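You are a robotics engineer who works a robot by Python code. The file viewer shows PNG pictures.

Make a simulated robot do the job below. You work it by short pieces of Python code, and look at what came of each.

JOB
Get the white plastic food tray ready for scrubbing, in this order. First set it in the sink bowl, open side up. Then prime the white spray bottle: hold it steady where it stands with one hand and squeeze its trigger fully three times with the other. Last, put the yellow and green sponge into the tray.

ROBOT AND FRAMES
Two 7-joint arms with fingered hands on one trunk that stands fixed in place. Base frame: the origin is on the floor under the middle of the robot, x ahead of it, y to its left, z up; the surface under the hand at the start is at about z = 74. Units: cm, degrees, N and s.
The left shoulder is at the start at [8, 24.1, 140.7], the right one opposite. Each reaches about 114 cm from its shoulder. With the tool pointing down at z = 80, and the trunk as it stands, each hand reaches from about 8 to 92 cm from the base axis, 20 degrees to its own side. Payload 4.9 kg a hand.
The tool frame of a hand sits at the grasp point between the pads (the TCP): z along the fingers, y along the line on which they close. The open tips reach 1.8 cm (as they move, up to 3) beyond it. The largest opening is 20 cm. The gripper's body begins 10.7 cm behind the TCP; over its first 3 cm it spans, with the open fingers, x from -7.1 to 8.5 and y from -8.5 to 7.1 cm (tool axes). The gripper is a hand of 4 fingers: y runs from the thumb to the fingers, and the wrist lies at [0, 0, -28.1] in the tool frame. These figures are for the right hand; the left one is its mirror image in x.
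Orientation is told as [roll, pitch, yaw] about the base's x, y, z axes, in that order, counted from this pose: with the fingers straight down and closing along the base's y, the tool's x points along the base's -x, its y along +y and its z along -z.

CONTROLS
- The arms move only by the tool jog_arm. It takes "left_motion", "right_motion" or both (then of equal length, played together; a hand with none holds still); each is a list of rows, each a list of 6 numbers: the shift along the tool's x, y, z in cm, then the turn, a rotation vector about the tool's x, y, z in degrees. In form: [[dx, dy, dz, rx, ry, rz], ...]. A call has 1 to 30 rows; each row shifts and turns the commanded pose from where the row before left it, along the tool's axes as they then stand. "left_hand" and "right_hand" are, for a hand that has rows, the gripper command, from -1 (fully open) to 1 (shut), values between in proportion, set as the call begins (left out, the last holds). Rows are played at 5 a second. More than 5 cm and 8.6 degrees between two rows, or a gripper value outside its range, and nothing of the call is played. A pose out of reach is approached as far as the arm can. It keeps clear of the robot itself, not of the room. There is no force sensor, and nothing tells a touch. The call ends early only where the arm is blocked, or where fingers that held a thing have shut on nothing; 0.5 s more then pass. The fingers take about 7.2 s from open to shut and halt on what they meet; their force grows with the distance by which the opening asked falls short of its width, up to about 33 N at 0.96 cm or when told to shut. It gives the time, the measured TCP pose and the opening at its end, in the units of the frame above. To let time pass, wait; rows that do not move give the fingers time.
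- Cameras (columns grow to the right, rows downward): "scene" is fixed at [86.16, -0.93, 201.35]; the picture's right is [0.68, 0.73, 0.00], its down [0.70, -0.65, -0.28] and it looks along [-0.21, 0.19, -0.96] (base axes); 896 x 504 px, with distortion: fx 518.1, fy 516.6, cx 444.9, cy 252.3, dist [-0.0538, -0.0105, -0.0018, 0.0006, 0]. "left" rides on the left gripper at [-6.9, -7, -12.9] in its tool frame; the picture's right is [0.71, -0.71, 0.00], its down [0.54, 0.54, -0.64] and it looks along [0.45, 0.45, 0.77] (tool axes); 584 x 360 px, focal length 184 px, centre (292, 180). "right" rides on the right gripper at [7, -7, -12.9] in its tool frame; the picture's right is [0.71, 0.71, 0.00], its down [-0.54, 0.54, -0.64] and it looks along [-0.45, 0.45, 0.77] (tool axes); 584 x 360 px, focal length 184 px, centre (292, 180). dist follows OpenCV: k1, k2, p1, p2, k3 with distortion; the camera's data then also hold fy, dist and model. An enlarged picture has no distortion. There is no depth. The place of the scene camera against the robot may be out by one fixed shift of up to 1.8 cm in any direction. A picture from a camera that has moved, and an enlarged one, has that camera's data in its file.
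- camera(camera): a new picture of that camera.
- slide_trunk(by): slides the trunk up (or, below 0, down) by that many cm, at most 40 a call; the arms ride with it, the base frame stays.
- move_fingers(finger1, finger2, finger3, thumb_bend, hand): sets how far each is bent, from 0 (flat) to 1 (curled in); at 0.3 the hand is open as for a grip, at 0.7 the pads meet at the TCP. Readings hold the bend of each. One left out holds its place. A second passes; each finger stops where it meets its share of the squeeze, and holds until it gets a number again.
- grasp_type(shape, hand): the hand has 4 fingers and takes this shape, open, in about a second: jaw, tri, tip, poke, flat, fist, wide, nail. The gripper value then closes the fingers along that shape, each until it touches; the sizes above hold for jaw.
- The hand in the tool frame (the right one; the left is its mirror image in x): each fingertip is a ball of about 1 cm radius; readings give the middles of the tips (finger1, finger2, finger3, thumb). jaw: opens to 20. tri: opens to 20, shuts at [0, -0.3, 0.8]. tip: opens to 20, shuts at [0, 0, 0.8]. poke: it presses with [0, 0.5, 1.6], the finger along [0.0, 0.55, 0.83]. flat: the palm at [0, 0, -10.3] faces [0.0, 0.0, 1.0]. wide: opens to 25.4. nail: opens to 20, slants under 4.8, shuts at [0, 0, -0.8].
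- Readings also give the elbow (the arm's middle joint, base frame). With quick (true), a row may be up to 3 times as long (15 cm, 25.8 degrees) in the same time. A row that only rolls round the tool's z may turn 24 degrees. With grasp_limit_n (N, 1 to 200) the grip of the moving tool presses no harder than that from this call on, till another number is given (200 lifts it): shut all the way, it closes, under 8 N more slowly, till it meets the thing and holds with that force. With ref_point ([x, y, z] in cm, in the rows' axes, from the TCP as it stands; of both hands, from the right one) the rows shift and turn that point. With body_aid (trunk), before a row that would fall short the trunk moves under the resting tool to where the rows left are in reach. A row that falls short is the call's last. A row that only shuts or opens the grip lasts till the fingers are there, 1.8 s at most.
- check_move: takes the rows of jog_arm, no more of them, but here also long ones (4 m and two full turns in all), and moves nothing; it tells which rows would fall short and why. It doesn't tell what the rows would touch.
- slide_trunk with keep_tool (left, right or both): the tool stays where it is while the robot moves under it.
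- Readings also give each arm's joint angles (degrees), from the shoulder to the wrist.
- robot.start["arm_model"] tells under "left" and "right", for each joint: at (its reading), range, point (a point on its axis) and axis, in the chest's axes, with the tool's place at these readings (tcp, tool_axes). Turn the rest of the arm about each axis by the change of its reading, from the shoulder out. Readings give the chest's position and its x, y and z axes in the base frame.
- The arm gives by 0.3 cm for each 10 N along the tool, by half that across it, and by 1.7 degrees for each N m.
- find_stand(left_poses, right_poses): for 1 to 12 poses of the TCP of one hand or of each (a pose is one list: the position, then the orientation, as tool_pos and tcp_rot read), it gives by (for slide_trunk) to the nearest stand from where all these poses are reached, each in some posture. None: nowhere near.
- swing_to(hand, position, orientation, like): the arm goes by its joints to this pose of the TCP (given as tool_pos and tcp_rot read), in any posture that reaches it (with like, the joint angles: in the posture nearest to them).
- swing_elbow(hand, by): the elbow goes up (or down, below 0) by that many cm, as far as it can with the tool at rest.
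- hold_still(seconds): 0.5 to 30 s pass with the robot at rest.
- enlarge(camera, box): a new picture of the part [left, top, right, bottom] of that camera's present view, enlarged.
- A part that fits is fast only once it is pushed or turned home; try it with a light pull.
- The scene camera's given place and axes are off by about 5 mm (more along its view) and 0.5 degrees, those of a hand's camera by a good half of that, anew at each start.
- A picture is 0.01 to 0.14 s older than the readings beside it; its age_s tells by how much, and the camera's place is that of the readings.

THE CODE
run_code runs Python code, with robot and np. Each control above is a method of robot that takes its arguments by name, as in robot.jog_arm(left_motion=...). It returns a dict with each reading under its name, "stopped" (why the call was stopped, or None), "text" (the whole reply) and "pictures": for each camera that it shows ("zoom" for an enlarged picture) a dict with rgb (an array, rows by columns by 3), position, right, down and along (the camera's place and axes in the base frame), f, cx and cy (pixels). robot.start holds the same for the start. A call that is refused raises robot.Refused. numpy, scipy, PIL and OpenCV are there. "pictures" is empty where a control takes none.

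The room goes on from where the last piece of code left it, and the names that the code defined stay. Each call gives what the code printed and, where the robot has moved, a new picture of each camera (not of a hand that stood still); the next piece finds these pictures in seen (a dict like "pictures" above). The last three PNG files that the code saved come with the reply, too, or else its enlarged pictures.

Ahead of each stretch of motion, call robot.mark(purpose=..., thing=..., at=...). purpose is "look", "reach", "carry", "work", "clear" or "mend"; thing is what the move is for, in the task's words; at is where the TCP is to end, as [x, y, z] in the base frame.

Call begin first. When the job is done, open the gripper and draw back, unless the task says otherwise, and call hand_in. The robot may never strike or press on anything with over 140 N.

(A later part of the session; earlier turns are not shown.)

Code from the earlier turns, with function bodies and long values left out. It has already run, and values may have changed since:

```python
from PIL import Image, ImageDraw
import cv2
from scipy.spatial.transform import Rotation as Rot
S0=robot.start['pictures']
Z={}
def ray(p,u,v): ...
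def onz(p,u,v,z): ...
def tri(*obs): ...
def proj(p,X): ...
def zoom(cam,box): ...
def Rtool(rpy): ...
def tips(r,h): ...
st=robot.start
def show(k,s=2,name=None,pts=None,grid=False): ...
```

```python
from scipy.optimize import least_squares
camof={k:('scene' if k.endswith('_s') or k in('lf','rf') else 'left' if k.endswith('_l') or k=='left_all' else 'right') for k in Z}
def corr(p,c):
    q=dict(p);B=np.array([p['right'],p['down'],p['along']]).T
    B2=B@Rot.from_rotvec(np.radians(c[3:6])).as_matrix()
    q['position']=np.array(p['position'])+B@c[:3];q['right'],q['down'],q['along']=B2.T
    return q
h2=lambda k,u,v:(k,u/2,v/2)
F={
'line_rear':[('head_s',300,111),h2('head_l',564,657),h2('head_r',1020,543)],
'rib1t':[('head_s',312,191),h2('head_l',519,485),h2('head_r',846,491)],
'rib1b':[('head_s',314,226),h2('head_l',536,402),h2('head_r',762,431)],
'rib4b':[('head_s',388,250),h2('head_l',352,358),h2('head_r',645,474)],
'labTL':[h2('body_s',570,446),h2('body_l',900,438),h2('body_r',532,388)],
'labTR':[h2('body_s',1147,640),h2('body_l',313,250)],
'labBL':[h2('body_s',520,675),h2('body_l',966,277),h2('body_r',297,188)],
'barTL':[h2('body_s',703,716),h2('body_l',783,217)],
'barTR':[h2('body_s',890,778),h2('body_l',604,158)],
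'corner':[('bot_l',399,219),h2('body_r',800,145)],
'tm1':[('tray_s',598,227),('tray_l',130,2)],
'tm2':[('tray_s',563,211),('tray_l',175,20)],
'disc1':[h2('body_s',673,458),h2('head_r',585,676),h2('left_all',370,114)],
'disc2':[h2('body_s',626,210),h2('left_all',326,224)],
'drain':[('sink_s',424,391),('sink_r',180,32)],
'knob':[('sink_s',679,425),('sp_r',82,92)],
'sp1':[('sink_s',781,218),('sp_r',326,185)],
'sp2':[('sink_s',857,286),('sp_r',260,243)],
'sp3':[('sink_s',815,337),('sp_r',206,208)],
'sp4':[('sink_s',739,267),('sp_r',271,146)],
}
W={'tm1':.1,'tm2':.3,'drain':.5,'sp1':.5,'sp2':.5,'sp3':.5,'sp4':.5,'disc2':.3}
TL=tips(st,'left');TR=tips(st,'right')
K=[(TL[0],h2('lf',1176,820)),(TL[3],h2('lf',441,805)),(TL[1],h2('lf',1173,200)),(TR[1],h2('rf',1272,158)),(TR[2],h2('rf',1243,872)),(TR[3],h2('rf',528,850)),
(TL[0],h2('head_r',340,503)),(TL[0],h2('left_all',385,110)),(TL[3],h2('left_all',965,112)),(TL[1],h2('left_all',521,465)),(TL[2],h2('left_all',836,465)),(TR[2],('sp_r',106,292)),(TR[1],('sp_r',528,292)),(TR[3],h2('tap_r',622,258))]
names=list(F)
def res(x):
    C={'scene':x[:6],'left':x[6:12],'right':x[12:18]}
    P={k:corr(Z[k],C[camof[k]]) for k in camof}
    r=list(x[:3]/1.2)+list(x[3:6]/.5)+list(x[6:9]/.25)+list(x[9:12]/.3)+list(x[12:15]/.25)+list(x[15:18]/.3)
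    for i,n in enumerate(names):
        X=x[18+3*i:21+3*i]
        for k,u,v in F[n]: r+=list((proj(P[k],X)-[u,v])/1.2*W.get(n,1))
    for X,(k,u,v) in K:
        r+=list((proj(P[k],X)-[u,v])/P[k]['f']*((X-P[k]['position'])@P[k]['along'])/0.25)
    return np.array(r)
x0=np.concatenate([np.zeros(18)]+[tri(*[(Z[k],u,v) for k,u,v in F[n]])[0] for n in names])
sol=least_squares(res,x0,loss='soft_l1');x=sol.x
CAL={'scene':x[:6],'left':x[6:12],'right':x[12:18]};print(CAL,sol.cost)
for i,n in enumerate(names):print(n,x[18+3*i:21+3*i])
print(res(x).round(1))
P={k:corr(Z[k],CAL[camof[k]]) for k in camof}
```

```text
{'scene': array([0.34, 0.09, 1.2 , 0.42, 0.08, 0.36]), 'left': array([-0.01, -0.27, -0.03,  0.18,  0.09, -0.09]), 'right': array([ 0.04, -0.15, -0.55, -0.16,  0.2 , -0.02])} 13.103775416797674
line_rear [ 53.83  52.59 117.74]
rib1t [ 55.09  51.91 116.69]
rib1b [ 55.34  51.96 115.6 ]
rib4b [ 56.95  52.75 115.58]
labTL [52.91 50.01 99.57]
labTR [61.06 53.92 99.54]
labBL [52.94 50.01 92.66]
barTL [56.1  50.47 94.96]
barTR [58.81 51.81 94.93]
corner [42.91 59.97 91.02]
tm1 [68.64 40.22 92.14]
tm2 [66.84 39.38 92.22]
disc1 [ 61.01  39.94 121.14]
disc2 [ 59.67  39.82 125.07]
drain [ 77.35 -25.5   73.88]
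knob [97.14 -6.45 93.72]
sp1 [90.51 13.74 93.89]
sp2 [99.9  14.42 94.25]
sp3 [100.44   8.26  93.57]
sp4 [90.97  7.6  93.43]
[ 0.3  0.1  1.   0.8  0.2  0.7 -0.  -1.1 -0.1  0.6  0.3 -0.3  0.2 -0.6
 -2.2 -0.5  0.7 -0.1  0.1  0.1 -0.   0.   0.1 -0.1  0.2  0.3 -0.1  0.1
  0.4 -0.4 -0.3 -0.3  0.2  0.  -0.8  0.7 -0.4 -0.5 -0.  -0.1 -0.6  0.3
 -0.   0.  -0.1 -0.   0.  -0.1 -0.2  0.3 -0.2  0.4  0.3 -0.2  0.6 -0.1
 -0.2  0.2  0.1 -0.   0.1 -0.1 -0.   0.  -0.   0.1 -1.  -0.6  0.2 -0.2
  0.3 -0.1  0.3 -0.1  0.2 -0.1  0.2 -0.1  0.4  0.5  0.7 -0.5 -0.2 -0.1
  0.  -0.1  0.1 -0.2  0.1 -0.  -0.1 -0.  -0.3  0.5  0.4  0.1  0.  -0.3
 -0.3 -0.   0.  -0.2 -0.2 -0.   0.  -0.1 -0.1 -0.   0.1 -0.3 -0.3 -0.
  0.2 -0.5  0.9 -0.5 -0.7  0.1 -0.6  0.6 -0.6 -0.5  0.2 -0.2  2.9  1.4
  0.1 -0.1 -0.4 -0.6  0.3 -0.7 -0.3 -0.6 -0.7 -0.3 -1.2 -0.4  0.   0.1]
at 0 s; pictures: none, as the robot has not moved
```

```python
def onplane(p,u,v,X0,n):
    o,d=ray(p,u,v);return o+d*((np.array(X0)-o)@n)/(d@n)
LR=np.array([53.83,52.59,117.74])
LF=onz(P['head_s'],582,190,117.74);print('line front',LF,np.degrees(np.arctan2(*(LF-LR)[1::-1])))
hd=np.radians(26);eu=np.array([np.cos(hd),np.sin(hd),0]);ev=np.array([-np.sin(hd),np.cos(hd),0]);ez=np.array([0,0,1.])
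mid=(np.array([52.91,50.01,0])+[61.06,53.92,0])/2
B0=mid+ev*((LR-mid)@ev);B0[2]=0;print('bottle axis',B0)
def buv(X): d=np.array(X)-B0;return np.array([d@eu,d@ev,d[2]])
for i,n in enumerate(names[:9]):print(n,buv(x[18+3*i:21+3*i]))
# rectified side views
def rect(p,voff,s=30,u0=-8,u1=9,z0=90,z1=120):
    us=np.arange(u0,u1,1/s);zs=np.arange(z1,z0,-1/s)
    U,Zz=np.meshgrid(us,zs);X=B0+U[...,None]*eu+Zz[...,None]*ez+voff*ev
    d=X-p['position'];zz=d@p['along'];mu=p['cx']+p['f']*(d@p['right'])/zz;mv=p['cy']+p['f']*(d@p['down'])/zz
    im=Image.fromarray(cv2.remap(p['rgb'],mu.astype('f4'),mv.astype('f4'),cv2.INTER_CUBIC));dr=ImageDraw.Draw(im,'RGBA')
    for u in range(u0,u1): dr.line([((u-u0)*s,0),((u-u0)*s,im.height)],fill=(255,255,0,70));dr.text(((u-u0)*s+1,0),str(u),fill='red')
    for z in range(z0,z1): dr.line([(0,(z1-z)*s),(im.width,(z1-z)*s)],fill=(255,255,0,70));dr.text((0,(z1-z)*s-10),str(z),fill='red')
    return np.array(im)
Image.fromarray(np.hstack([rect(P['bot_s'],0),rect(P['bot_r'],0),rect(P['bot_l'],0)])).save('rect.png')
Image.fromarray(np.hstack([rect(P['head_s'],-0.5,50,-6,9,106,120),rect(P['head_r'],-0.5,50,-6,9,106,120)])).save('rect2.png')
def top(p,z,x0,x1,y0,y1,s=10,g=5):
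    ys=np.arange(y1,y0,-1/s);xs=np.arange(x1,x0,-1/s)
    Y,X=np.meshgrid(ys,xs);d=np.stack([X,Y,0*X+z],-1)-p['position'];zz=d@p['along'];a=(d@p['right'])/zz;b=(d@p['down'])/zz
    if 'dist' in p:
        k1,k2,p1,p2,k3=p['dist'];r2=a*a+b*b;f=1+k1*r2+k2*r2*r2
        a,b=a*f+2*p1*a*b+p2*(r2+2*a*a),b*f+p1*(r2+2*b*b)+2*p2*a*b
    mu=p['cx']+p['f']*a;mv=p['cy']+p.get('fy',p['f'])*b;mu[zz<0]=-9
    im=Image.fromarray(cv2.remap(p['rgb'],mu.astype('f4'),mv.astype('f4'),cv2.INTER_CUBIC));dr=ImageDraw.Draw(im,'RGBA')
    for y in range(int(np.ceil(y0/g)*g),y1,g): dr.line([((y1-y)*s,0),((y1-y)*s,im.height)],fill=(255,255,0,70));dr.text(((y1-y)*s+1,0),str(y),fill='red')
    for xx in range(int(np.ceil(x0/g)*g),x1,g): dr.line([(0,(x1-xx)*s),(im.width,(x1-xx)*s)],fill=(255,255,0,70));dr.text((0,(x1-xx)*s-10),str(xx),fill='red')
    return im
top(corr(S0['scene'],CAL['scene']),91,30,115,-65,70,12).save('top.png')
```

```text
line front [ 59.64  55.72 117.74] 28.284060345511396
bottle axis [56.13 53.71  0.  ]
line_rear [ -2.56   0.   117.74]
rib1t [ -1.72  -1.16 116.69]
rib1b [ -1.48  -1.23 115.6 ]
rib4b [  0.31  -1.23 115.58]
labTL [-4.52 -1.91 99.57]
labTR [ 4.52 -1.98 99.54]
labBL [-4.49 -1.93 92.66]
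barTL [-1.45 -2.9  94.96]
barTR [ 1.57 -2.88 94.93]
at 0 s; pictures: rect.png, rect2.png, top.png
```

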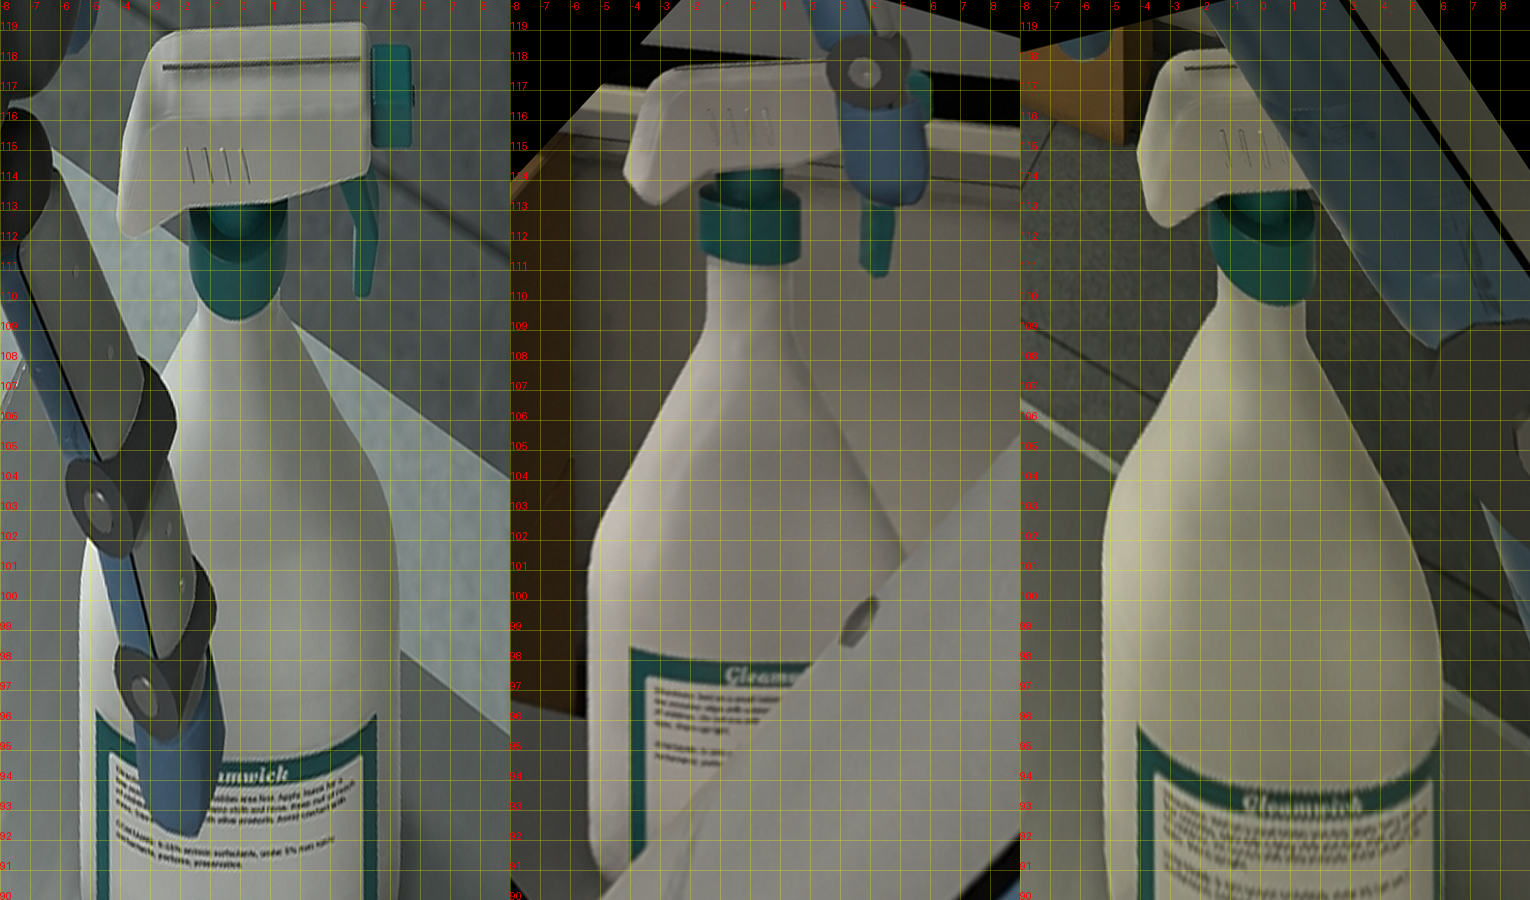

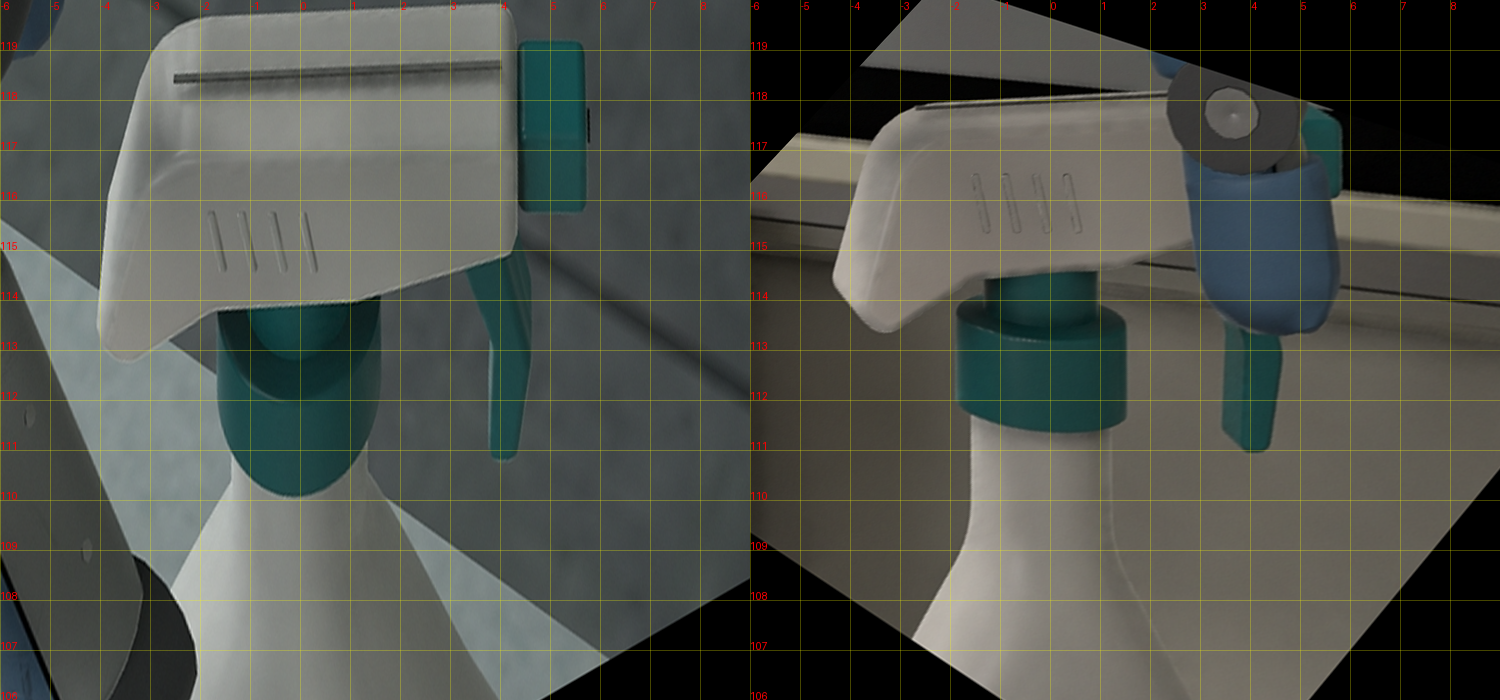

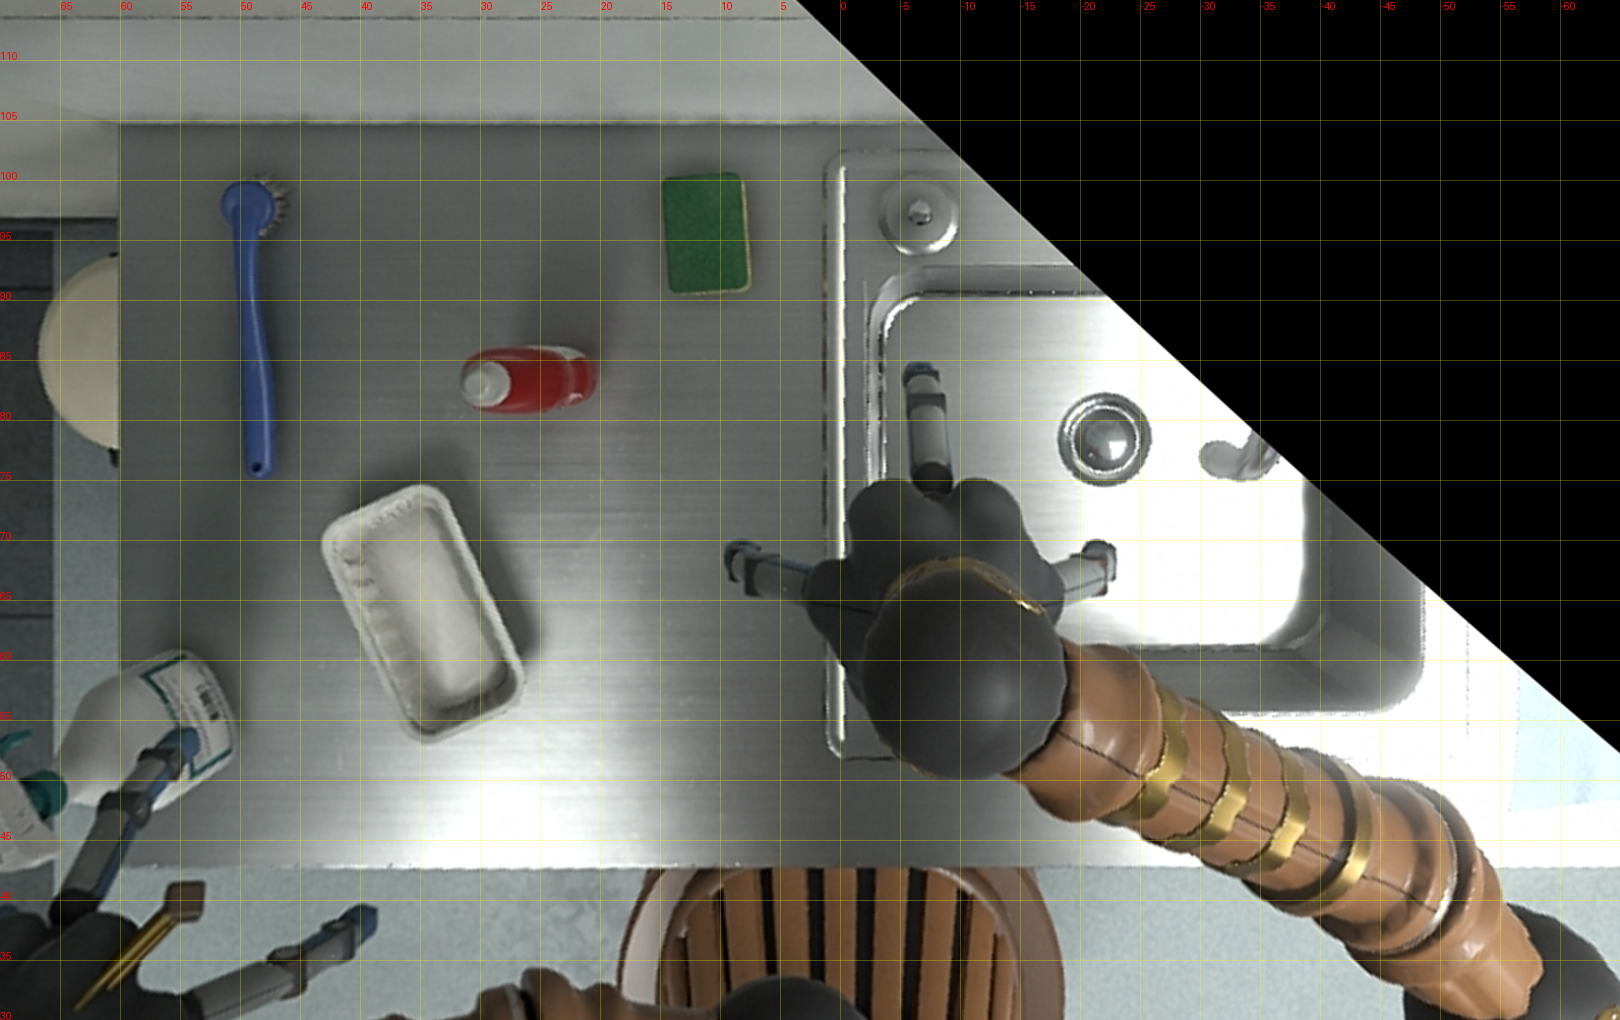

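```python
# tray rim height: far long outer edge seen by scene and left
for z in [93,94,95,96,97]:
    a=onz(P['tray_s'],370,94,z);b=onz(P['tray_s'],630,193,z);c=onz(P['tray_l'],250,100,z)
    n=np.cross(b-a,ez);n/=np.linalg.norm(n)
    print(z,(c-a)@n,np.degrees(np.arctan2(*(b-a)[1::-1])))
print('spout',tri((P['sink_s'],337,452),(P['tap_r'],320/2,65/2)))
print('bulge',onz(P['rf'],575,247,132)-st['right_tool_pos'],onz(P['rf'],425,402,132)-st['right_tool_pos'],onz(P['rf'],550,125,132)-st['right_tool_pos'],onz(P['rf'],442,150,148)-st['right_tool_pos'])
Z['tray_r']=zoom('right',[320,150,430,260]);Z['sp_s']=zoom('scene',[470,280,570,440])
P['tray_r']=corr(Z['tray_r'],CAL['right']);P['sp_s']=corr(Z['sp_s'],CAL['scene'])
Image.fromarray(np.hstack([np.array(top(P[k],95.3,50,80,22,46,24,2)) for k in ['tray_s','tray_l','tray_r']])).save('tt.png')
show('tray_r');show('sp_s')
```

```text
93 0.15095381917568135 23.990455521601294
94 -0.1964413764677753 23.99045552160135
95 -0.5438365721112373 23.990455521601344
96 -0.8912317677546964 23.990455521601323
97 -1.2386269633981595 23.99045552160133
spout (array([ 78.77, -25.72, 110.68]), [0.2, 0.2])
bulge [ 5.12  4.03 12.12] [ 5.48 -3.75 12.12] [ 1.03  6.41 12.12] [ 2.16  3.17 28.12]
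at 0 s; pictures: tt.png, tray_r.png, sp_s.png
```

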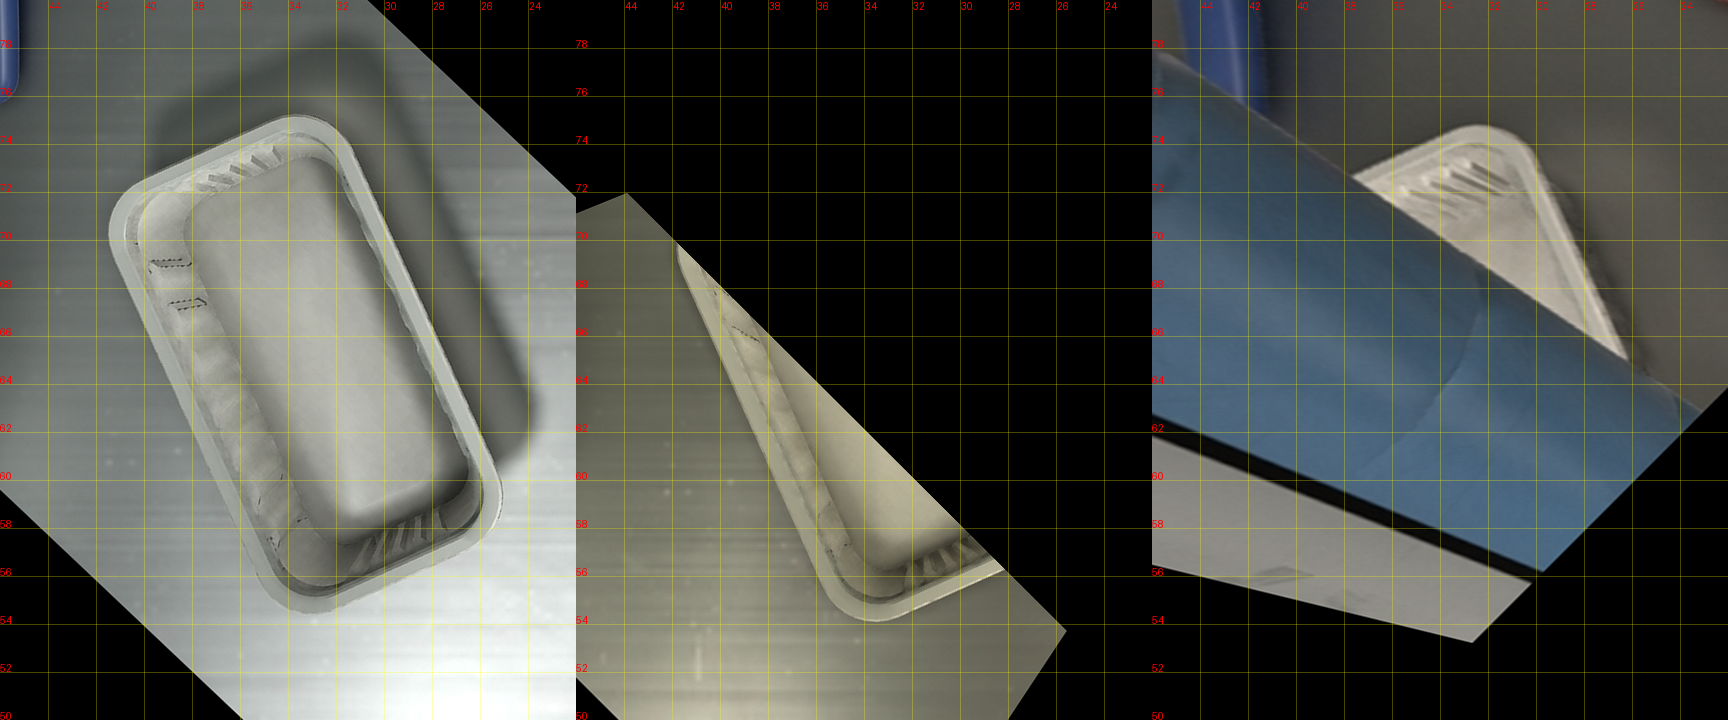

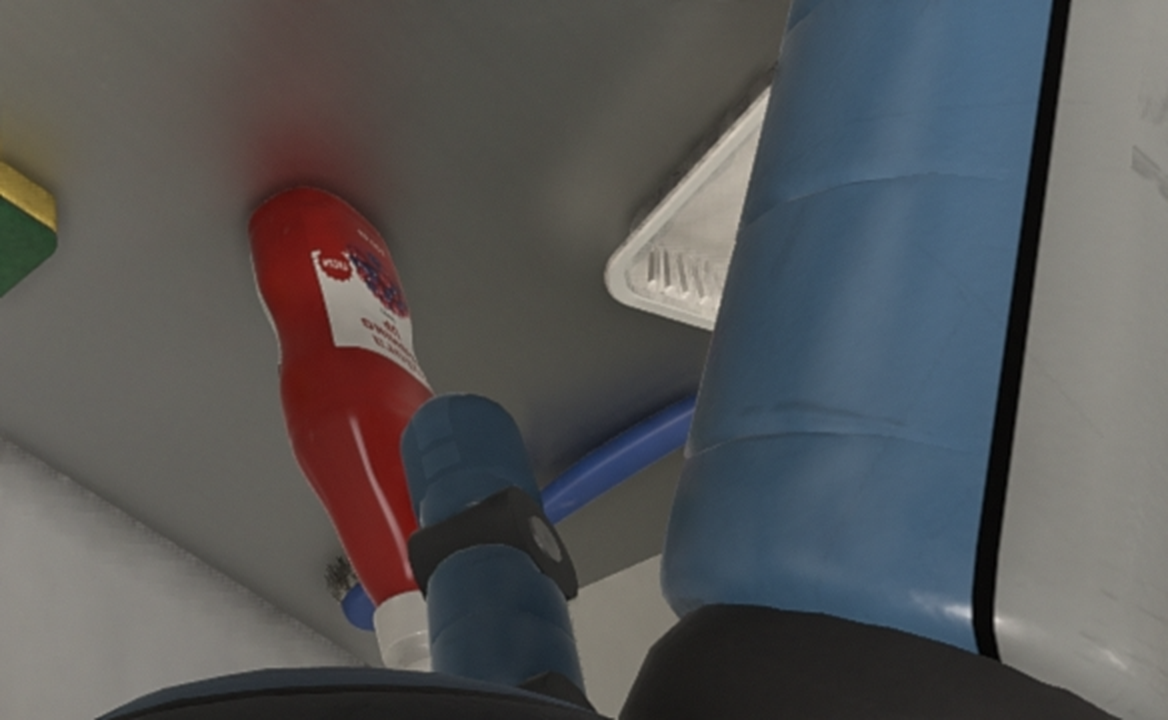

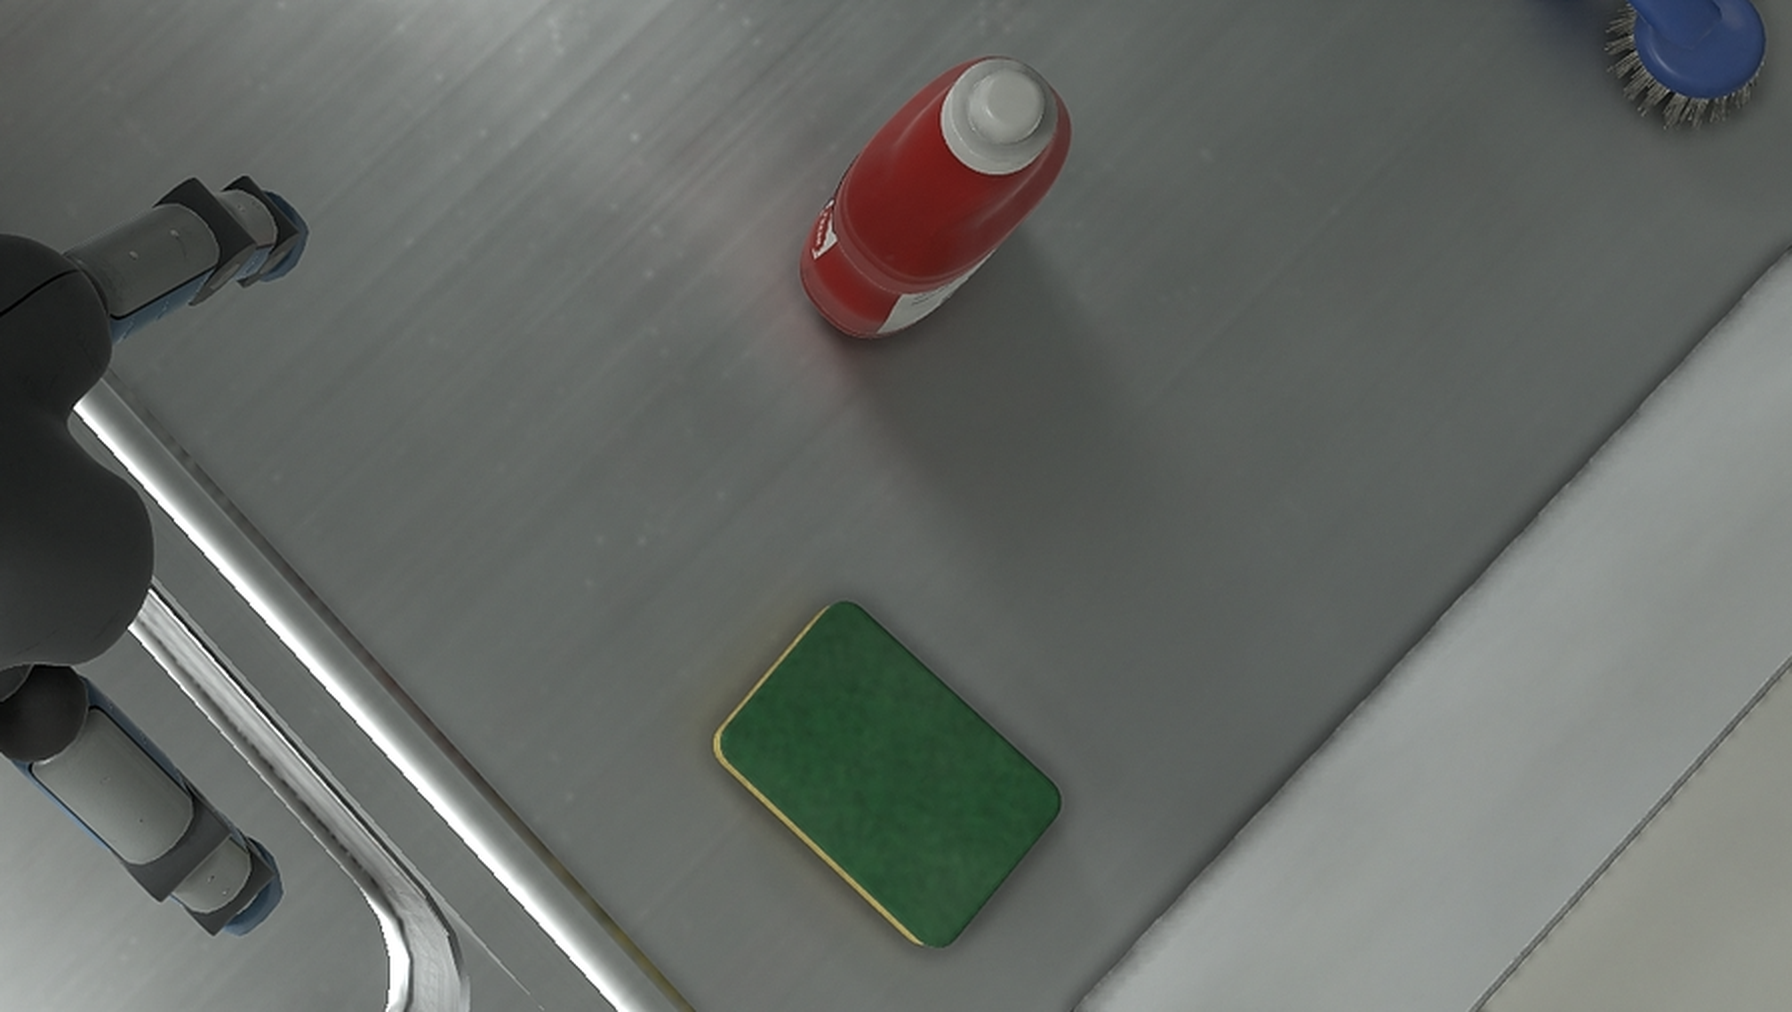

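```python
from scipy.interpolate import PchipInterpolator
from scipy.spatial.transform import RotationSpline, Slerp
AM=st['arm_model']
def fk(h,q,r=None):
    r=r or st;m=AM[h];Rm=np.eye(3);t=np.zeros(3);pts=[]
    for a,p,q0,qi in zip(m['axis'],m['point'],m['at'],q):
        a=np.array(a);p=np.array(p);pts.append(Rm@p+t)
        Ri=Rot.from_rotvec(a/np.linalg.norm(a)*np.radians(qi-q0)).as_matrix()
        t=t+Rm@(p-Ri@p);Rm=Rm@Ri
    C=np.array(r['chest axes']).T;c=np.array(r['chest position'])
    return C@(Rm@m['tcp']+t)+c,C@Rm@np.array(m['tool_axes']).T,np.array(pts)@C.T+c
def rpy(R): return list(Rot.from_matrix(R@np.diag([-1.,1,-1])).as_euler('xyz',degrees=True))
def pose(r,h): return np.array(r[h+'_tool_pos']),Rtool(r[h+'_tcp_rot'])
def rax(a,deg): return Rot.from_rotvec(np.array(a,float)/np.linalg.norm(a)*np.radians(deg)).as_matrix()
def path(wps,step=3.5,astep=6.5,n=None,ease=True):
    ps=np.array([w[0] for w in wps],float);Rs=Rot.from_matrix([w[1] for w in wps])
    rv=(Rs*Rs[0].inv()).as_rotvec()
    d=[max(np.linalg.norm(ps[i+1]-ps[i])/step,np.degrees((Rs[i+1]*Rs[i].inv()).magnitude())/astep,1e-3) for i in range(len(ps)-1)]
    s=np.concatenate([[0],np.cumsum(d)])
    n=n or int(np.ceil(s[-1]*1.1))+(2 if ease else 0)
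    f=PchipInterpolator(s,np.hstack([ps,rv]))
    ss=np.linspace(0,s[-1],400);v=f(ss);dl=np.maximum(np.linalg.norm(np.diff(v[:,:3],axis=0),axis=1)/step,np.degrees(np.linalg.norm(np.diff(v[:,3:],axis=0),axis=1))/astep)+1e-9
    L=np.concatenate([[0],np.cumsum(dl)])
    w=np.ones(n)
    if ease and n>=5: w[0]=.45;w[1]=.85;w[-2]=.65;w[-1]=.3
    tt=np.concatenate([[0],np.cumsum(w)])/w.sum()*L[-1]
    v=f(np.interp(tt,L,ss))
    return [(a[:3],(Rot.from_rotvec(a[3:])*Rs[0]).as_matrix()) for a in v]
def rows(pp):
    return [[float(a) for a in list(R0.T@(p1-p0))+list(np.degrees(Rot.from_matrix(R0.T@R1).as_rotvec()))] for (p0,R0),(p1,R1) in zip(pp[:-1],pp[1:])]
def frame(z,y):
    z=np.array(z,float)/np.linalg.norm(z);y=np.array(y,float);y=y-z*(y@z);y/=np.linalg.norm(y);return np.array([np.cross(y,z),y,z]).T
for h in ['left','right']: print(fk(h,st[h+'_joint angles']))
cs=lambda a:np.cos(np.radians(a));sn=lambda a:np.sin(np.radians(a))
zh=eu*cs(15)-ez*sn(15)
for roll in [45,-45]:
    Rh=rax(zh,roll)@frame(zh,ev)
    ph=B0-1*eu+98.6*ez-1.85*zh
    print(roll,ph,rpy(Rh),'cam',buv(ph+Rh@[-7,-7,-13]))
    p0,R0=pose(st,'left')
    pp=path([(p0,R0),(ph-11*zh,Rh),(ph,Rh)])
    c=robot.check_move(left_motion=rows(pp));print(len(pp),c)
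```

```text
(array([ 49.97,  40.87, 119.59]), array([[-1.,  0.,  0.],
       [ 0.,  1.,  0.],
       [-0.,  0., -1.]]), array([[  8.05,  24.1 , 151.69],
       [  8.05,  24.09, 140.66],
       [ 18.85,  16.81, 137.45],
       [ 46.51,   2.87, 131.3 ],
       [ 50.39,  15.08, 136.54],
       [ 49.85,  40.85, 147.66],
       [ 49.87,  40.85, 140.66]]))
(array([ 72.82,  -4.94, 120.21]), array([[-1.  , -0.  ,  0.01],
       [-0.  ,  1.  , -0.  ],
       [-0.01, -0.  , -1.  ]]), array([[  8.05, -24.09, 151.69],
       [  8.05, -24.09, 140.66],
       [ 20.27, -28.57, 137.37],
       [ 50.46, -35.69, 131.51],
       [ 60.09, -26.88, 136.14],
       [ 72.68,  -4.93, 148.28],
       [ 72.72,  -4.93, 141.28]]))
45 [53.63 52.49 99.08] [np.float64(69.2464290163152), np.float64(-43.079517141870944), np.float64(-49.48918130093015)] cam [-15.34  -9.9  102.44]
20 {'stopped': None, 'text': 'left hand would fall short: row 5, 6, 7, 8, 9, 10, 11, 12, 13, 14, 15 (row 5: joint 4 at its end (1 is at the shoulder); short by 0.6 cm and 3.0 degrees; another posture of the arm reaches the last pose; with body_aid the robot looks for a place from which the rows are in reach)\nleft fingertips at the last pose, as now bent (base frame): [[59.4, 46.6, 106.4], [52.6, 60.6, 106.4], [49.0, 58.9, 91.4], [55.8, 44.9, 91.4]]', 'left hand would fall short': 'row 5, 6, 7, 8, 9, 10, 11, 12, 13, 14, 15 (row 5: joint 4 at its end (1 is at the shoulder); short by 0.6 cm and 3.0 degrees; another posture of the arm reaches the last pose; with body_aid the robot looks for a place from which the rows are in reach)', 'left fingertips at the last pose, as now bent (base frame)': [[59.4, 46.6, 106.4], [52.6, 60.6, 106.4], [49.0, 58.9, 91.4], [55.8, 44.9, 91.4]], 'pictures': {}}
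-45 [53.63 52.49 99.08] [np.float64(-69.24642901631523), np.float64(-43.07951714187094), np.float64(101.48918130093017)] cam [-12.78  -0.   112.01]
24 {'stopped': None, 'text': 'left hand would fall short: row 7, 8, 9, 10, 11, 12, 13, 14, 15, 16, 17, 18 (row 7: joint 4 at its end (1 is at the shoulder); short by 0.9 cm and 6.0 degrees; another posture of the arm reaches the last pose; with body_aid the robot looks for a place from which the rows are in reach)\nleft fingertips at the last pose, as now bent (base frame): [[52.6, 60.7, 106.4], [49.0, 58.9, 91.4], [55.8, 44.9, 91.4], [59.4, 46.7, 106.4]]', 'left hand would fall short': 'row 7, 8, 9, 10, 11, 12, 13, 14, 15, 16, 17, 18 (row 7: joint 4 at its end (1 is at the shoulder); short by 0.9 cm and 6.0 degrees; another posture of the arm reaches the last pose; with body_aid the robot looks for a place from which the rows are in reach)', 'left fingertips at the last pose, as now bent (base frame)': [[52.6, 60.7, 106.4], [49.0, 58.9, 91.4], [55.8, 44.9, 91.4], [59.4, 46.7, 106.4]], 'pictures': {}}
at 0 s; pictures: scene
```

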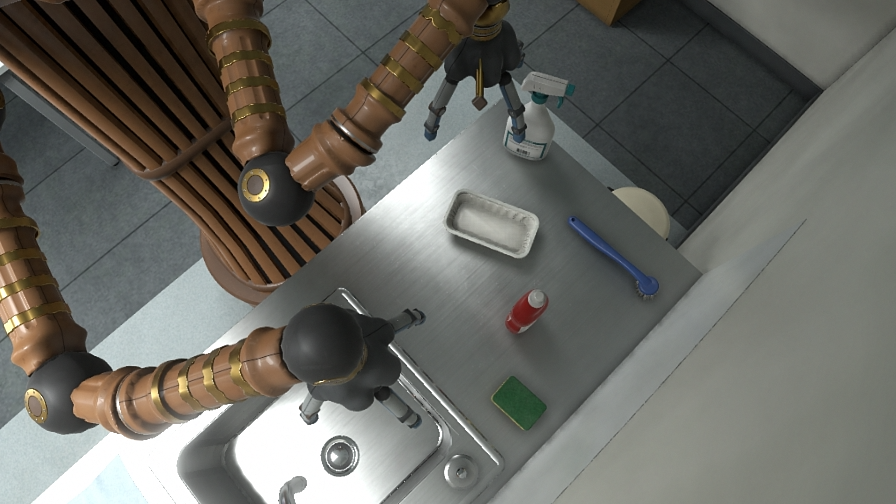

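```python
def ik(h,p,R,q0,r=None,elb=None,w=0.002):
    lo,hi=np.array(AM[h]['range']).T
    q0=np.clip(q0,lo+.01,hi-.01)
    def f(q):
        a,B,pts=fk(h,q,r)
        e=list(a-p)+list(np.degrees(Rot.from_matrix(B@R.T).as_rotvec())*.5)+list((q-q0)*w)
        if elb is not None:e+=list((pts[3]-elb)*.01)
        return e
    s=least_squares(f,q0,bounds=(lo,hi),max_nfev=60);return s.x,np.linalg.norm(s.fun[:6]),fk(h,s.x,r)[2]
def fam(h,p,R,r=None,n=25):
    rng=np.random.default_rng(0);lo,hi=np.array(AM[h]['range']).T;out=[]
    for i in range(n):
        q,e,pts=ik(h,p,R,rng.uniform(lo,hi),r)
        if e<.1 and all(np.abs(q-o[0]).max()>20 for o in out): out.append((q,pts[3],pts[5]))
    for o in sorted(out,key=lambda o:(o[0][5]>0,o[0][0])): print('  ',o[0].round(0),o[1].round(0),o[2].round(0))
for roll in [45,-45]:
    Rh=rax(zh,roll)@frame(zh,ev)
    print('hold',roll);fam('left',ph,Rh)
    print('pre',roll);fam('left',ph-8*zh,Rh)
```

```text
hold 45
   [-68.  41. 137. 131.  41. -58. -27.] [ 21.   0. 105.] [ 29.  41. 106.]
   [-39.  63. 137. 131.  38. -80. -54.] [ 40.   2. 118.] [ 29.  41. 106.]
   [ -1. -27.  26. 131.  -0. -31.  57.] [-9. 26. 99.] [ 29.  41. 106.]
   [ 30. -23.   5. 131.  17. -33.  30.] [-4. 17. 98.] [ 29.  41. 106.]
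   [ -67.   42.  137.  131. -139.   59.  152.] [ 21.  -0. 105.] [ 29.  41. 106.]
   [-53. -53.  45. 131. 143.  48. -56.] [-10.  53. 111.] [ 29.  41. 106.]
   [ -46.   57.  136.  131. -140.   74.  133.] [ 35.   0. 114.] [ 29.  41. 106.]
   [-21. -34.  37. 131. 164.  33. -98.] [-12.  34. 102.] [ 29.  41. 106.]
   [  28.  -23.    7.  131. -164.   33. -148.] [-4. 18. 98.] [ 29.  41. 106.]
   [  95.  -33.  -36.  131. -141.   50.  166.] [ 13.   3. 101.] [ 29.  41. 106.]
pre 45
   [-64.  51. 147. 140.  48. -71. -36.] [ 24.  -4. 110.] [ 22.  37. 108.]
   [-41.  64. 146. 140.  44. -89. -53.] [ 39.   0. 118.] [ 22.  37. 108.]
   [  4. -38.  21. 140.  -4. -29.  62.] [-17.  24. 103.] [ 22.  37. 108.]
   [ 27. -35.   9. 140.  18. -31.  32.] [-12.  15. 102.] [ 22.  37. 108.]
   [ -48.   60.  145.  140. -134.   83.  132.] [ 35.  -2. 115.] [ 22.  37. 108.]
   [-45. -59.  35. 140. 136.  50. -54.] [-16.  51. 114.] [ 22.  37. 108.]
   [  -7.  -41.   26.  140.  164.   31. -101.] [-18.  29. 105.] [ 22.  37. 108.]
   [  38.  -34.    3.  140. -154.   33. -159.] [ -9.  11. 101.] [ 22.  37. 108.]
   [  90.  -41.  -25.  140. -134.   55.  161.] [ 10.  -2. 104.] [ 22.  37. 108.]
hold -45
   [-87.  32. 145. 131.  38. -49.  78.] [ 12.   3. 101.] [ 29.  41. 106.]
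   [ -69.  -66.   42.  131.  -41.  -61. -127.] [ -4.  62. 120.] [ 29.  41. 106.]
   [-37.  65. 137. 131.  37. -82.  34.] [ 41.   3. 119.] [ 29.  41. 106.]
   [-18. -32.  36. 131. -13. -33. 167.] [-11.  33. 101.] [ 29.  41. 106.]
   [ 52. -24. -10. 131.  26. -37. 105.] [-0. 12. 98.] [ 29.  41. 106.]
   [ 86. -29. -31. 131.  36. -46.  83.] [  9.   5. 100.] [ 29.  41. 106.]
   [ 107.   70. -139.  131.  -41.  -65. -121.] [ -1.  64. 122.] [ 29.  41. 106.]
   [ -77.   36.  140.  131. -140.   53. -109.] [ 16.   1. 103.] [ 29.  41. 106.]
   [ -36.   66.  138.  131. -143.   83. -148.] [ 42.   3. 119.] [ 29.  41. 106.]
   [-22. -34.  37. 131. 164.  33.  -8.] [-12.  34. 102.] [ 29.  41. 106.]
   [ -14.   82.  146.  131. -154.   98. -172.] [ 51.  16. 131.] [ 29.  41. 106.]
   [  27.  -23.    7.  131. -164.   33.  -58.] [-5. 18. 98.] [ 29.  41. 106.]
   [  50.  -23.   -8.  131. -155.   37.  -73.] [-1. 13. 98.] [ 29.  41. 106.]
   [  71.  -26.  -23.  131. -148.   41.  -87.] [ 4.  8. 99.] [ 29.  41. 106.]
pre -45
   [-64.  51. 147. 140.  48. -71.  54.] [ 24.  -4. 110.] [ 22.  37. 108.]
   [ -57.  -66.   34.  140.  -47.  -59. -132.] [-12.  58. 119.] [ 22.  37. 108.]
   [-32.  70. 147. 140.  41. -97.  28.] [ 44.   5. 122.] [ 22.  37. 108.]
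   [-10. -42.  27. 140. -18. -31. 172.] [-18.  30. 105.] [ 22.  37. 108.]
   [ 51. -34.  -5. 140.  34. -38.  99.] [ -5.   7. 101.] [ 22.  37. 108.]
   [ 76. -37. -18. 140.  43. -47.  80.] [  4.   1. 103.] [ 22.  37. 108.]
   [ -64.   51.  147.  140. -132.   71. -126.] [ 24.  -4. 110.] [ 22.  37. 108.]
   [ -31.   71.  147.  140. -140.   97. -153.] [ 45.   5. 123.] [ 22.  37. 108.]
   [ -7. -41.  26. 140. 164.  31. -11.] [-18.  29. 105.] [ 22.  37. 108.]
   [  24.  -35.   10.  140. -164.   31.  -55.] [-12.  16. 102.] [ 22.  37. 108.]
   [  57.  -34.   -8.  140. -144.   39.  -86.] [ -3.   5. 101.] [ 22.  37. 108.]
at 0 s; pictures: none, as the robot has not moved
```

```python
def handpts(h,p,R,rad=(11,11,11,11)):
    sx=1 if h=='right' else -1;out=[]
    for d,r_ in zip([(sx,0),(0,1),(-sx,0),(0,-1)],rad):
        zt=-11.5+np.sqrt(max(13.35**2-(r_-5.7)**2,1))
        for t in np.linspace(0,1,8):
            rr=5.7+(r_-5.7)*t+0.8*np.sin(np.pi*t);out.append([d[0]*rr,d[1]*rr,-11.5+(zt+11.5)*t,1.4 if t<1 else 1.1])
    out+=[[sx*7,-7,-12.9,1.8]]+[[4.3*cs(a),4.3*sn(a),-13.5,2.9] for a in range(0,360,45)]+[[0,0,-20,4.5],[0,0,-28,4.5]]
    o=np.array(out);return p+o[:,:3]@R.T,o[:,3]
BP=[]
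for z in np.arange(91,114,.7):
    a=np.interp(z,[91,102,109.3,111.6,111.7,114],[5.3,5.3,1.4,1.4,1.65,1.65]);b=np.interp(z,[91,102,109.3,111.6,111.7,114],[3,3,1.4,1.4,1.65,1.65]);e=np.interp(z,[102,109],[2/3,1])
    for t in range(0,360,12):BP.append([a*np.sign(cs(t))*abs(cs(t))**e,b*np.sign(sn(t))*abs(sn(t))**e,z])
for u in np.arange(-4,5.8,.5):
    for z in np.arange(np.interp(u,[-4,-3.5,-1.7,1,4.3,4.4],[114,113.55,114.6,114.7,115.6,116]),np.interp(u,[-4,-3],[115,118]),.5):
        for v in(-1.2,0,1.2):BP.append([u,v,z])
for z in np.arange(111,116,.5):
    for v in (-.6,.6):BP+=[[4.4,v,z],[3.8,v,z]]
BP=B0+np.array(BP)@np.array([eu,ev,ez])
def clear(h,p,R,rad=(11,11,11,11)):
    X,r_=handpts(h,p,R,rad)
    db=(np.linalg.norm(X[:,None]-BP[None],axis=2).min(1)-r_).min()
    dc=(np.linalg.norm(np.maximum(np.c_[43-X[:,0],X[:,1]-60,X[:,2]-91],0),axis=1)-r_).min()
    dr=(np.linalg.norm(np.c_[X[:,0]-83.5,np.maximum(abs(X[:,1]-24)-1.3,0),np.maximum(X[:,2]-112,0)],axis=1)-r_-2.7).min()
    return np.array([db,dc,dr]).round(1)
q0=np.array(st['left_joint angles'])
for roll in [45,135]:
  Rh=rax(zh,roll)@frame(zh,ev)
  for elb in [[-18,30,105],[-17,42,110]]:
    q1,e,pts=ik('left',ph-8*zh,Rh,np.array([-20,-46,31,140,-25,-36,140-roll]),elb=elb,w=0);print(roll,q1.round(0),e)
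    for t in np.linspace(0,1,11):
        p,R,pts=fk('left',q0+(q1-q0)*t);print('   ',p.round(0),R[:,2].round(2),pts[3].round(0),pts[5].round(0),clear('left',p,R))
```

```text
45 [ -9. -42.  26. 140. -17. -31.  81.] 3.062858188307667e-05
    [ 50.  41. 120.] [ 0.  0. -1.] [ 47.   3. 131.] [ 50.  41. 148.] [ 2.4 26.7 24.4]
    [ 49.  49. 118.] [-0.    0.31 -0.95] [ 45.   6. 123.] [ 49.  41. 145.] [ 2.  22.2 29.8]
    [ 49.  57. 119.] [ 0.    0.58 -0.81] [ 42.  10. 115.] [ 49.  40. 142.] [ 1.8 20.2 31.3]
    [ 49.  62. 121.] [ 0.04  0.78 -0.62] [ 37.  13. 108.] [ 48.  40. 138.] [-0.5 20.  32.8]
    [ 50.  65. 122.] [ 0.12  0.9  -0.42] [ 31.  17. 103.] [ 47.  40. 134.] [ 0.6 20.5 33.5]
    [ 52.  66. 123.] [ 0.25  0.94 -0.24] [24. 21. 99.] [ 45.  39. 129.] [ 0.5 20.7 32.9]
    [ 54.  65. 121.] [ 0.41  0.9  -0.12] [16. 25. 96.] [ 42.  39. 125.] [-0.5 19.  31.7]
    [ 55.  62. 118.] [ 0.57  0.82 -0.07] [ 7. 27. 96.] [ 39.  39. 120.] [-0.7 15.5 30.9]
    [ 54.  58. 113.] [ 0.71  0.7  -0.1 ] [-2. 29. 97.] [ 34.  39. 115.] [-1.  10.7 31.2]
    [ 51.  54. 107.] [ 0.81  0.56 -0.17] [-10.  30. 100.] [ 29.  38. 111.] [ 0.4  5.6 30. ]
    [ 47.  49. 101.] [ 0.87  0.42 -0.26] [-18.  30. 105.] [ 22.  37. 108.] [ 7.4  1.3 32. ]
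45 [-30. -51.  33. 140. -37. -40. 110.] 0.0001758683797281882
    [ 50.  41. 120.] [ 0.  0. -1.] [ 47.   3. 131.] [ 50.  41. 148.] [ 2.4 26.7 24.4]
    [ 49.  48. 118.] [-0.04  0.3  -0.95] [ 44.   5. 122.] [ 50.  39. 144.] [ 3.  21.4 28.7]
    [ 48.  54. 117.] [-0.06  0.57 -0.82] [ 40.   8. 114.] [ 50.  38. 140.] [-0.8 18.5 29.2]
    [ 48.  58. 118.] [-0.03  0.77 -0.64] [ 35.  11. 107.] [ 49.  36. 136.] [ 1.  17.6 30.1]
    [ 49.  61. 120.] [ 0.05  0.9  -0.43] [ 28.  16. 101.] [ 48.  35. 132.] [-0.8 17.9 30.5]
    [ 51.  61. 120.] [ 0.19  0.95 -0.24] [20. 20. 98.] [ 46.  35. 127.] [-0.9 18.2 29.9]
    [ 53.  60. 119.] [ 0.35  0.93 -0.1 ] [12. 25. 96.] [ 43.  34. 122.] [-1.2 17.4 28.8]
    [ 54.  58. 117.] [ 0.53  0.85 -0.04] [ 4. 30. 96.] [ 39.  34. 118.] [-0.9 14.9 28.5]
    [ 54.  55. 112.] [ 0.69  0.72 -0.05] [-5. 35. 99.] [ 34.  35. 114.] [-0.8 10.9 29.9]
    [ 51.  52. 107.] [ 0.81  0.57 -0.13] [-12.  39. 103.] [ 29.  36. 110.] [ 2.3  6.  29.3]
    [ 47.  49. 101.] [ 0.87  0.42 -0.26] [-19.  42. 110.] [ 22.  37. 108.] [ 7.4  1.3 32. ]
135 [ -9. -42.  26. 140. -17. -31.  -9.] 3.138305929462379e-05
    [ 50.  41. 120.] [ 0.  0. -1.] [ 47.   3. 131.] [ 50.  41. 148.] [ 2.4 26.7 24.4]
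    [ 49.  49. 118.] [-0.    0.31 -0.95] [ 45.   6. 123.] [ 49.  41. 145.] [ 3.5 22.2 29.9]
    [ 49.  57. 119.] [ 0.    0.58 -0.81] [ 42.  10. 115.] [ 49.  40. 142.] [-0.5 20.1 31.4]
    [ 49.  62. 121.] [ 0.04  0.78 -0.62] [ 37.  13. 108.] [ 48.  40. 138.] [ 1.9 19.9 33.3]
    [ 50.  65. 122.] [ 0.12  0.9  -0.42] [ 31.  17. 103.] [ 47.  40. 134.] [ 1.4 20.5 35. ]
    [ 52.  66. 123.] [ 0.25  0.94 -0.24] [24. 21. 99.] [ 45.  39. 129.] [ 0.2 21.4 36.3]
    [ 54.  65. 121.] [ 0.41  0.9  -0.12] [16. 25. 96.] [ 42.  39. 125.] [-1.1 20.4 35.7]
    [ 55.  62. 118.] [ 0.57  0.82 -0.07] [ 7. 27. 96.] [ 39.  39. 120.] [-1.1 16.  34. ]
    [ 54.  58. 113.] [ 0.71  0.7  -0.1 ] [-2. 29. 97.] [ 34.  39. 115.] [-0.8 11.2 32.5]
    [ 51.  54. 107.] [ 0.81  0.56 -0.17] [-10.  30. 100.] [ 29.  38. 111.] [ 1.5  6.7 31. ]
    [ 47.  49. 101.] [ 0.87  0.42 -0.26] [-18.  30. 105.] [ 22.  37. 108.] [ 7.4  1.3 32. ]
135 [-30. -51.  33. 140. -37. -40.  20.] 0.0001771063605742809
    [ 50.  41. 120.] [ 0.  0. -1.] [ 47.   3. 131.] [ 50.  41. 148.] [ 2.4 26.7 24.4]
    [ 49.  48. 118.] [-0.04  0.3  -0.95] [ 44.   5. 122.] [ 50.  39. 144.] [ 4.5 21.4 29. ]
    [ 48.  54. 117.] [-0.06  0.57 -0.82] [ 40.   8. 114.] [ 50.  38. 140.] [-1.  18.5 29.4]
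    [ 48.  58. 118.] [-0.03  0.77 -0.64] [ 35.  11. 107.] [ 49.  36. 136.] [-1.3 17.5 30.6]
    [ 49.  61. 120.] [ 0.05  0.9  -0.43] [ 28.  16. 101.] [ 48.  35. 132.] [-0.7 17.6 31.9]
    [ 51.  61. 120.] [ 0.19  0.95 -0.24] [20. 20. 98.] [ 46.  35. 127.] [-0.9 17.8 33. ]
    [ 53.  60. 119.] [ 0.35  0.93 -0.1 ] [12. 25. 96.] [ 43.  34. 122.] [-1.  17.2 32.7]
    [ 54.  58. 117.] [ 0.53  0.85 -0.04] [ 4. 30. 96.] [ 39.  34. 118.] [ 1.2 14.5 31.1]
    [ 54.  55. 112.] [ 0.69  0.72 -0.05] [-5. 35. 99.] [ 34.  35. 114.] [ 2.  10.2 30. ]
    [ 51.  52. 107.] [ 0.81  0.57 -0.13] [-12.  39. 103.] [ 29.  36. 110.] [ 3.4  6.4 30.5]
    [ 47.  49. 101.] [ 0.87  0.42 -0.26] [-19.  42. 110.] [ 22.  37. 108.] [ 7.4  1.3 32. ]
at 0 s; pictures: none, as the robot has not moved
```

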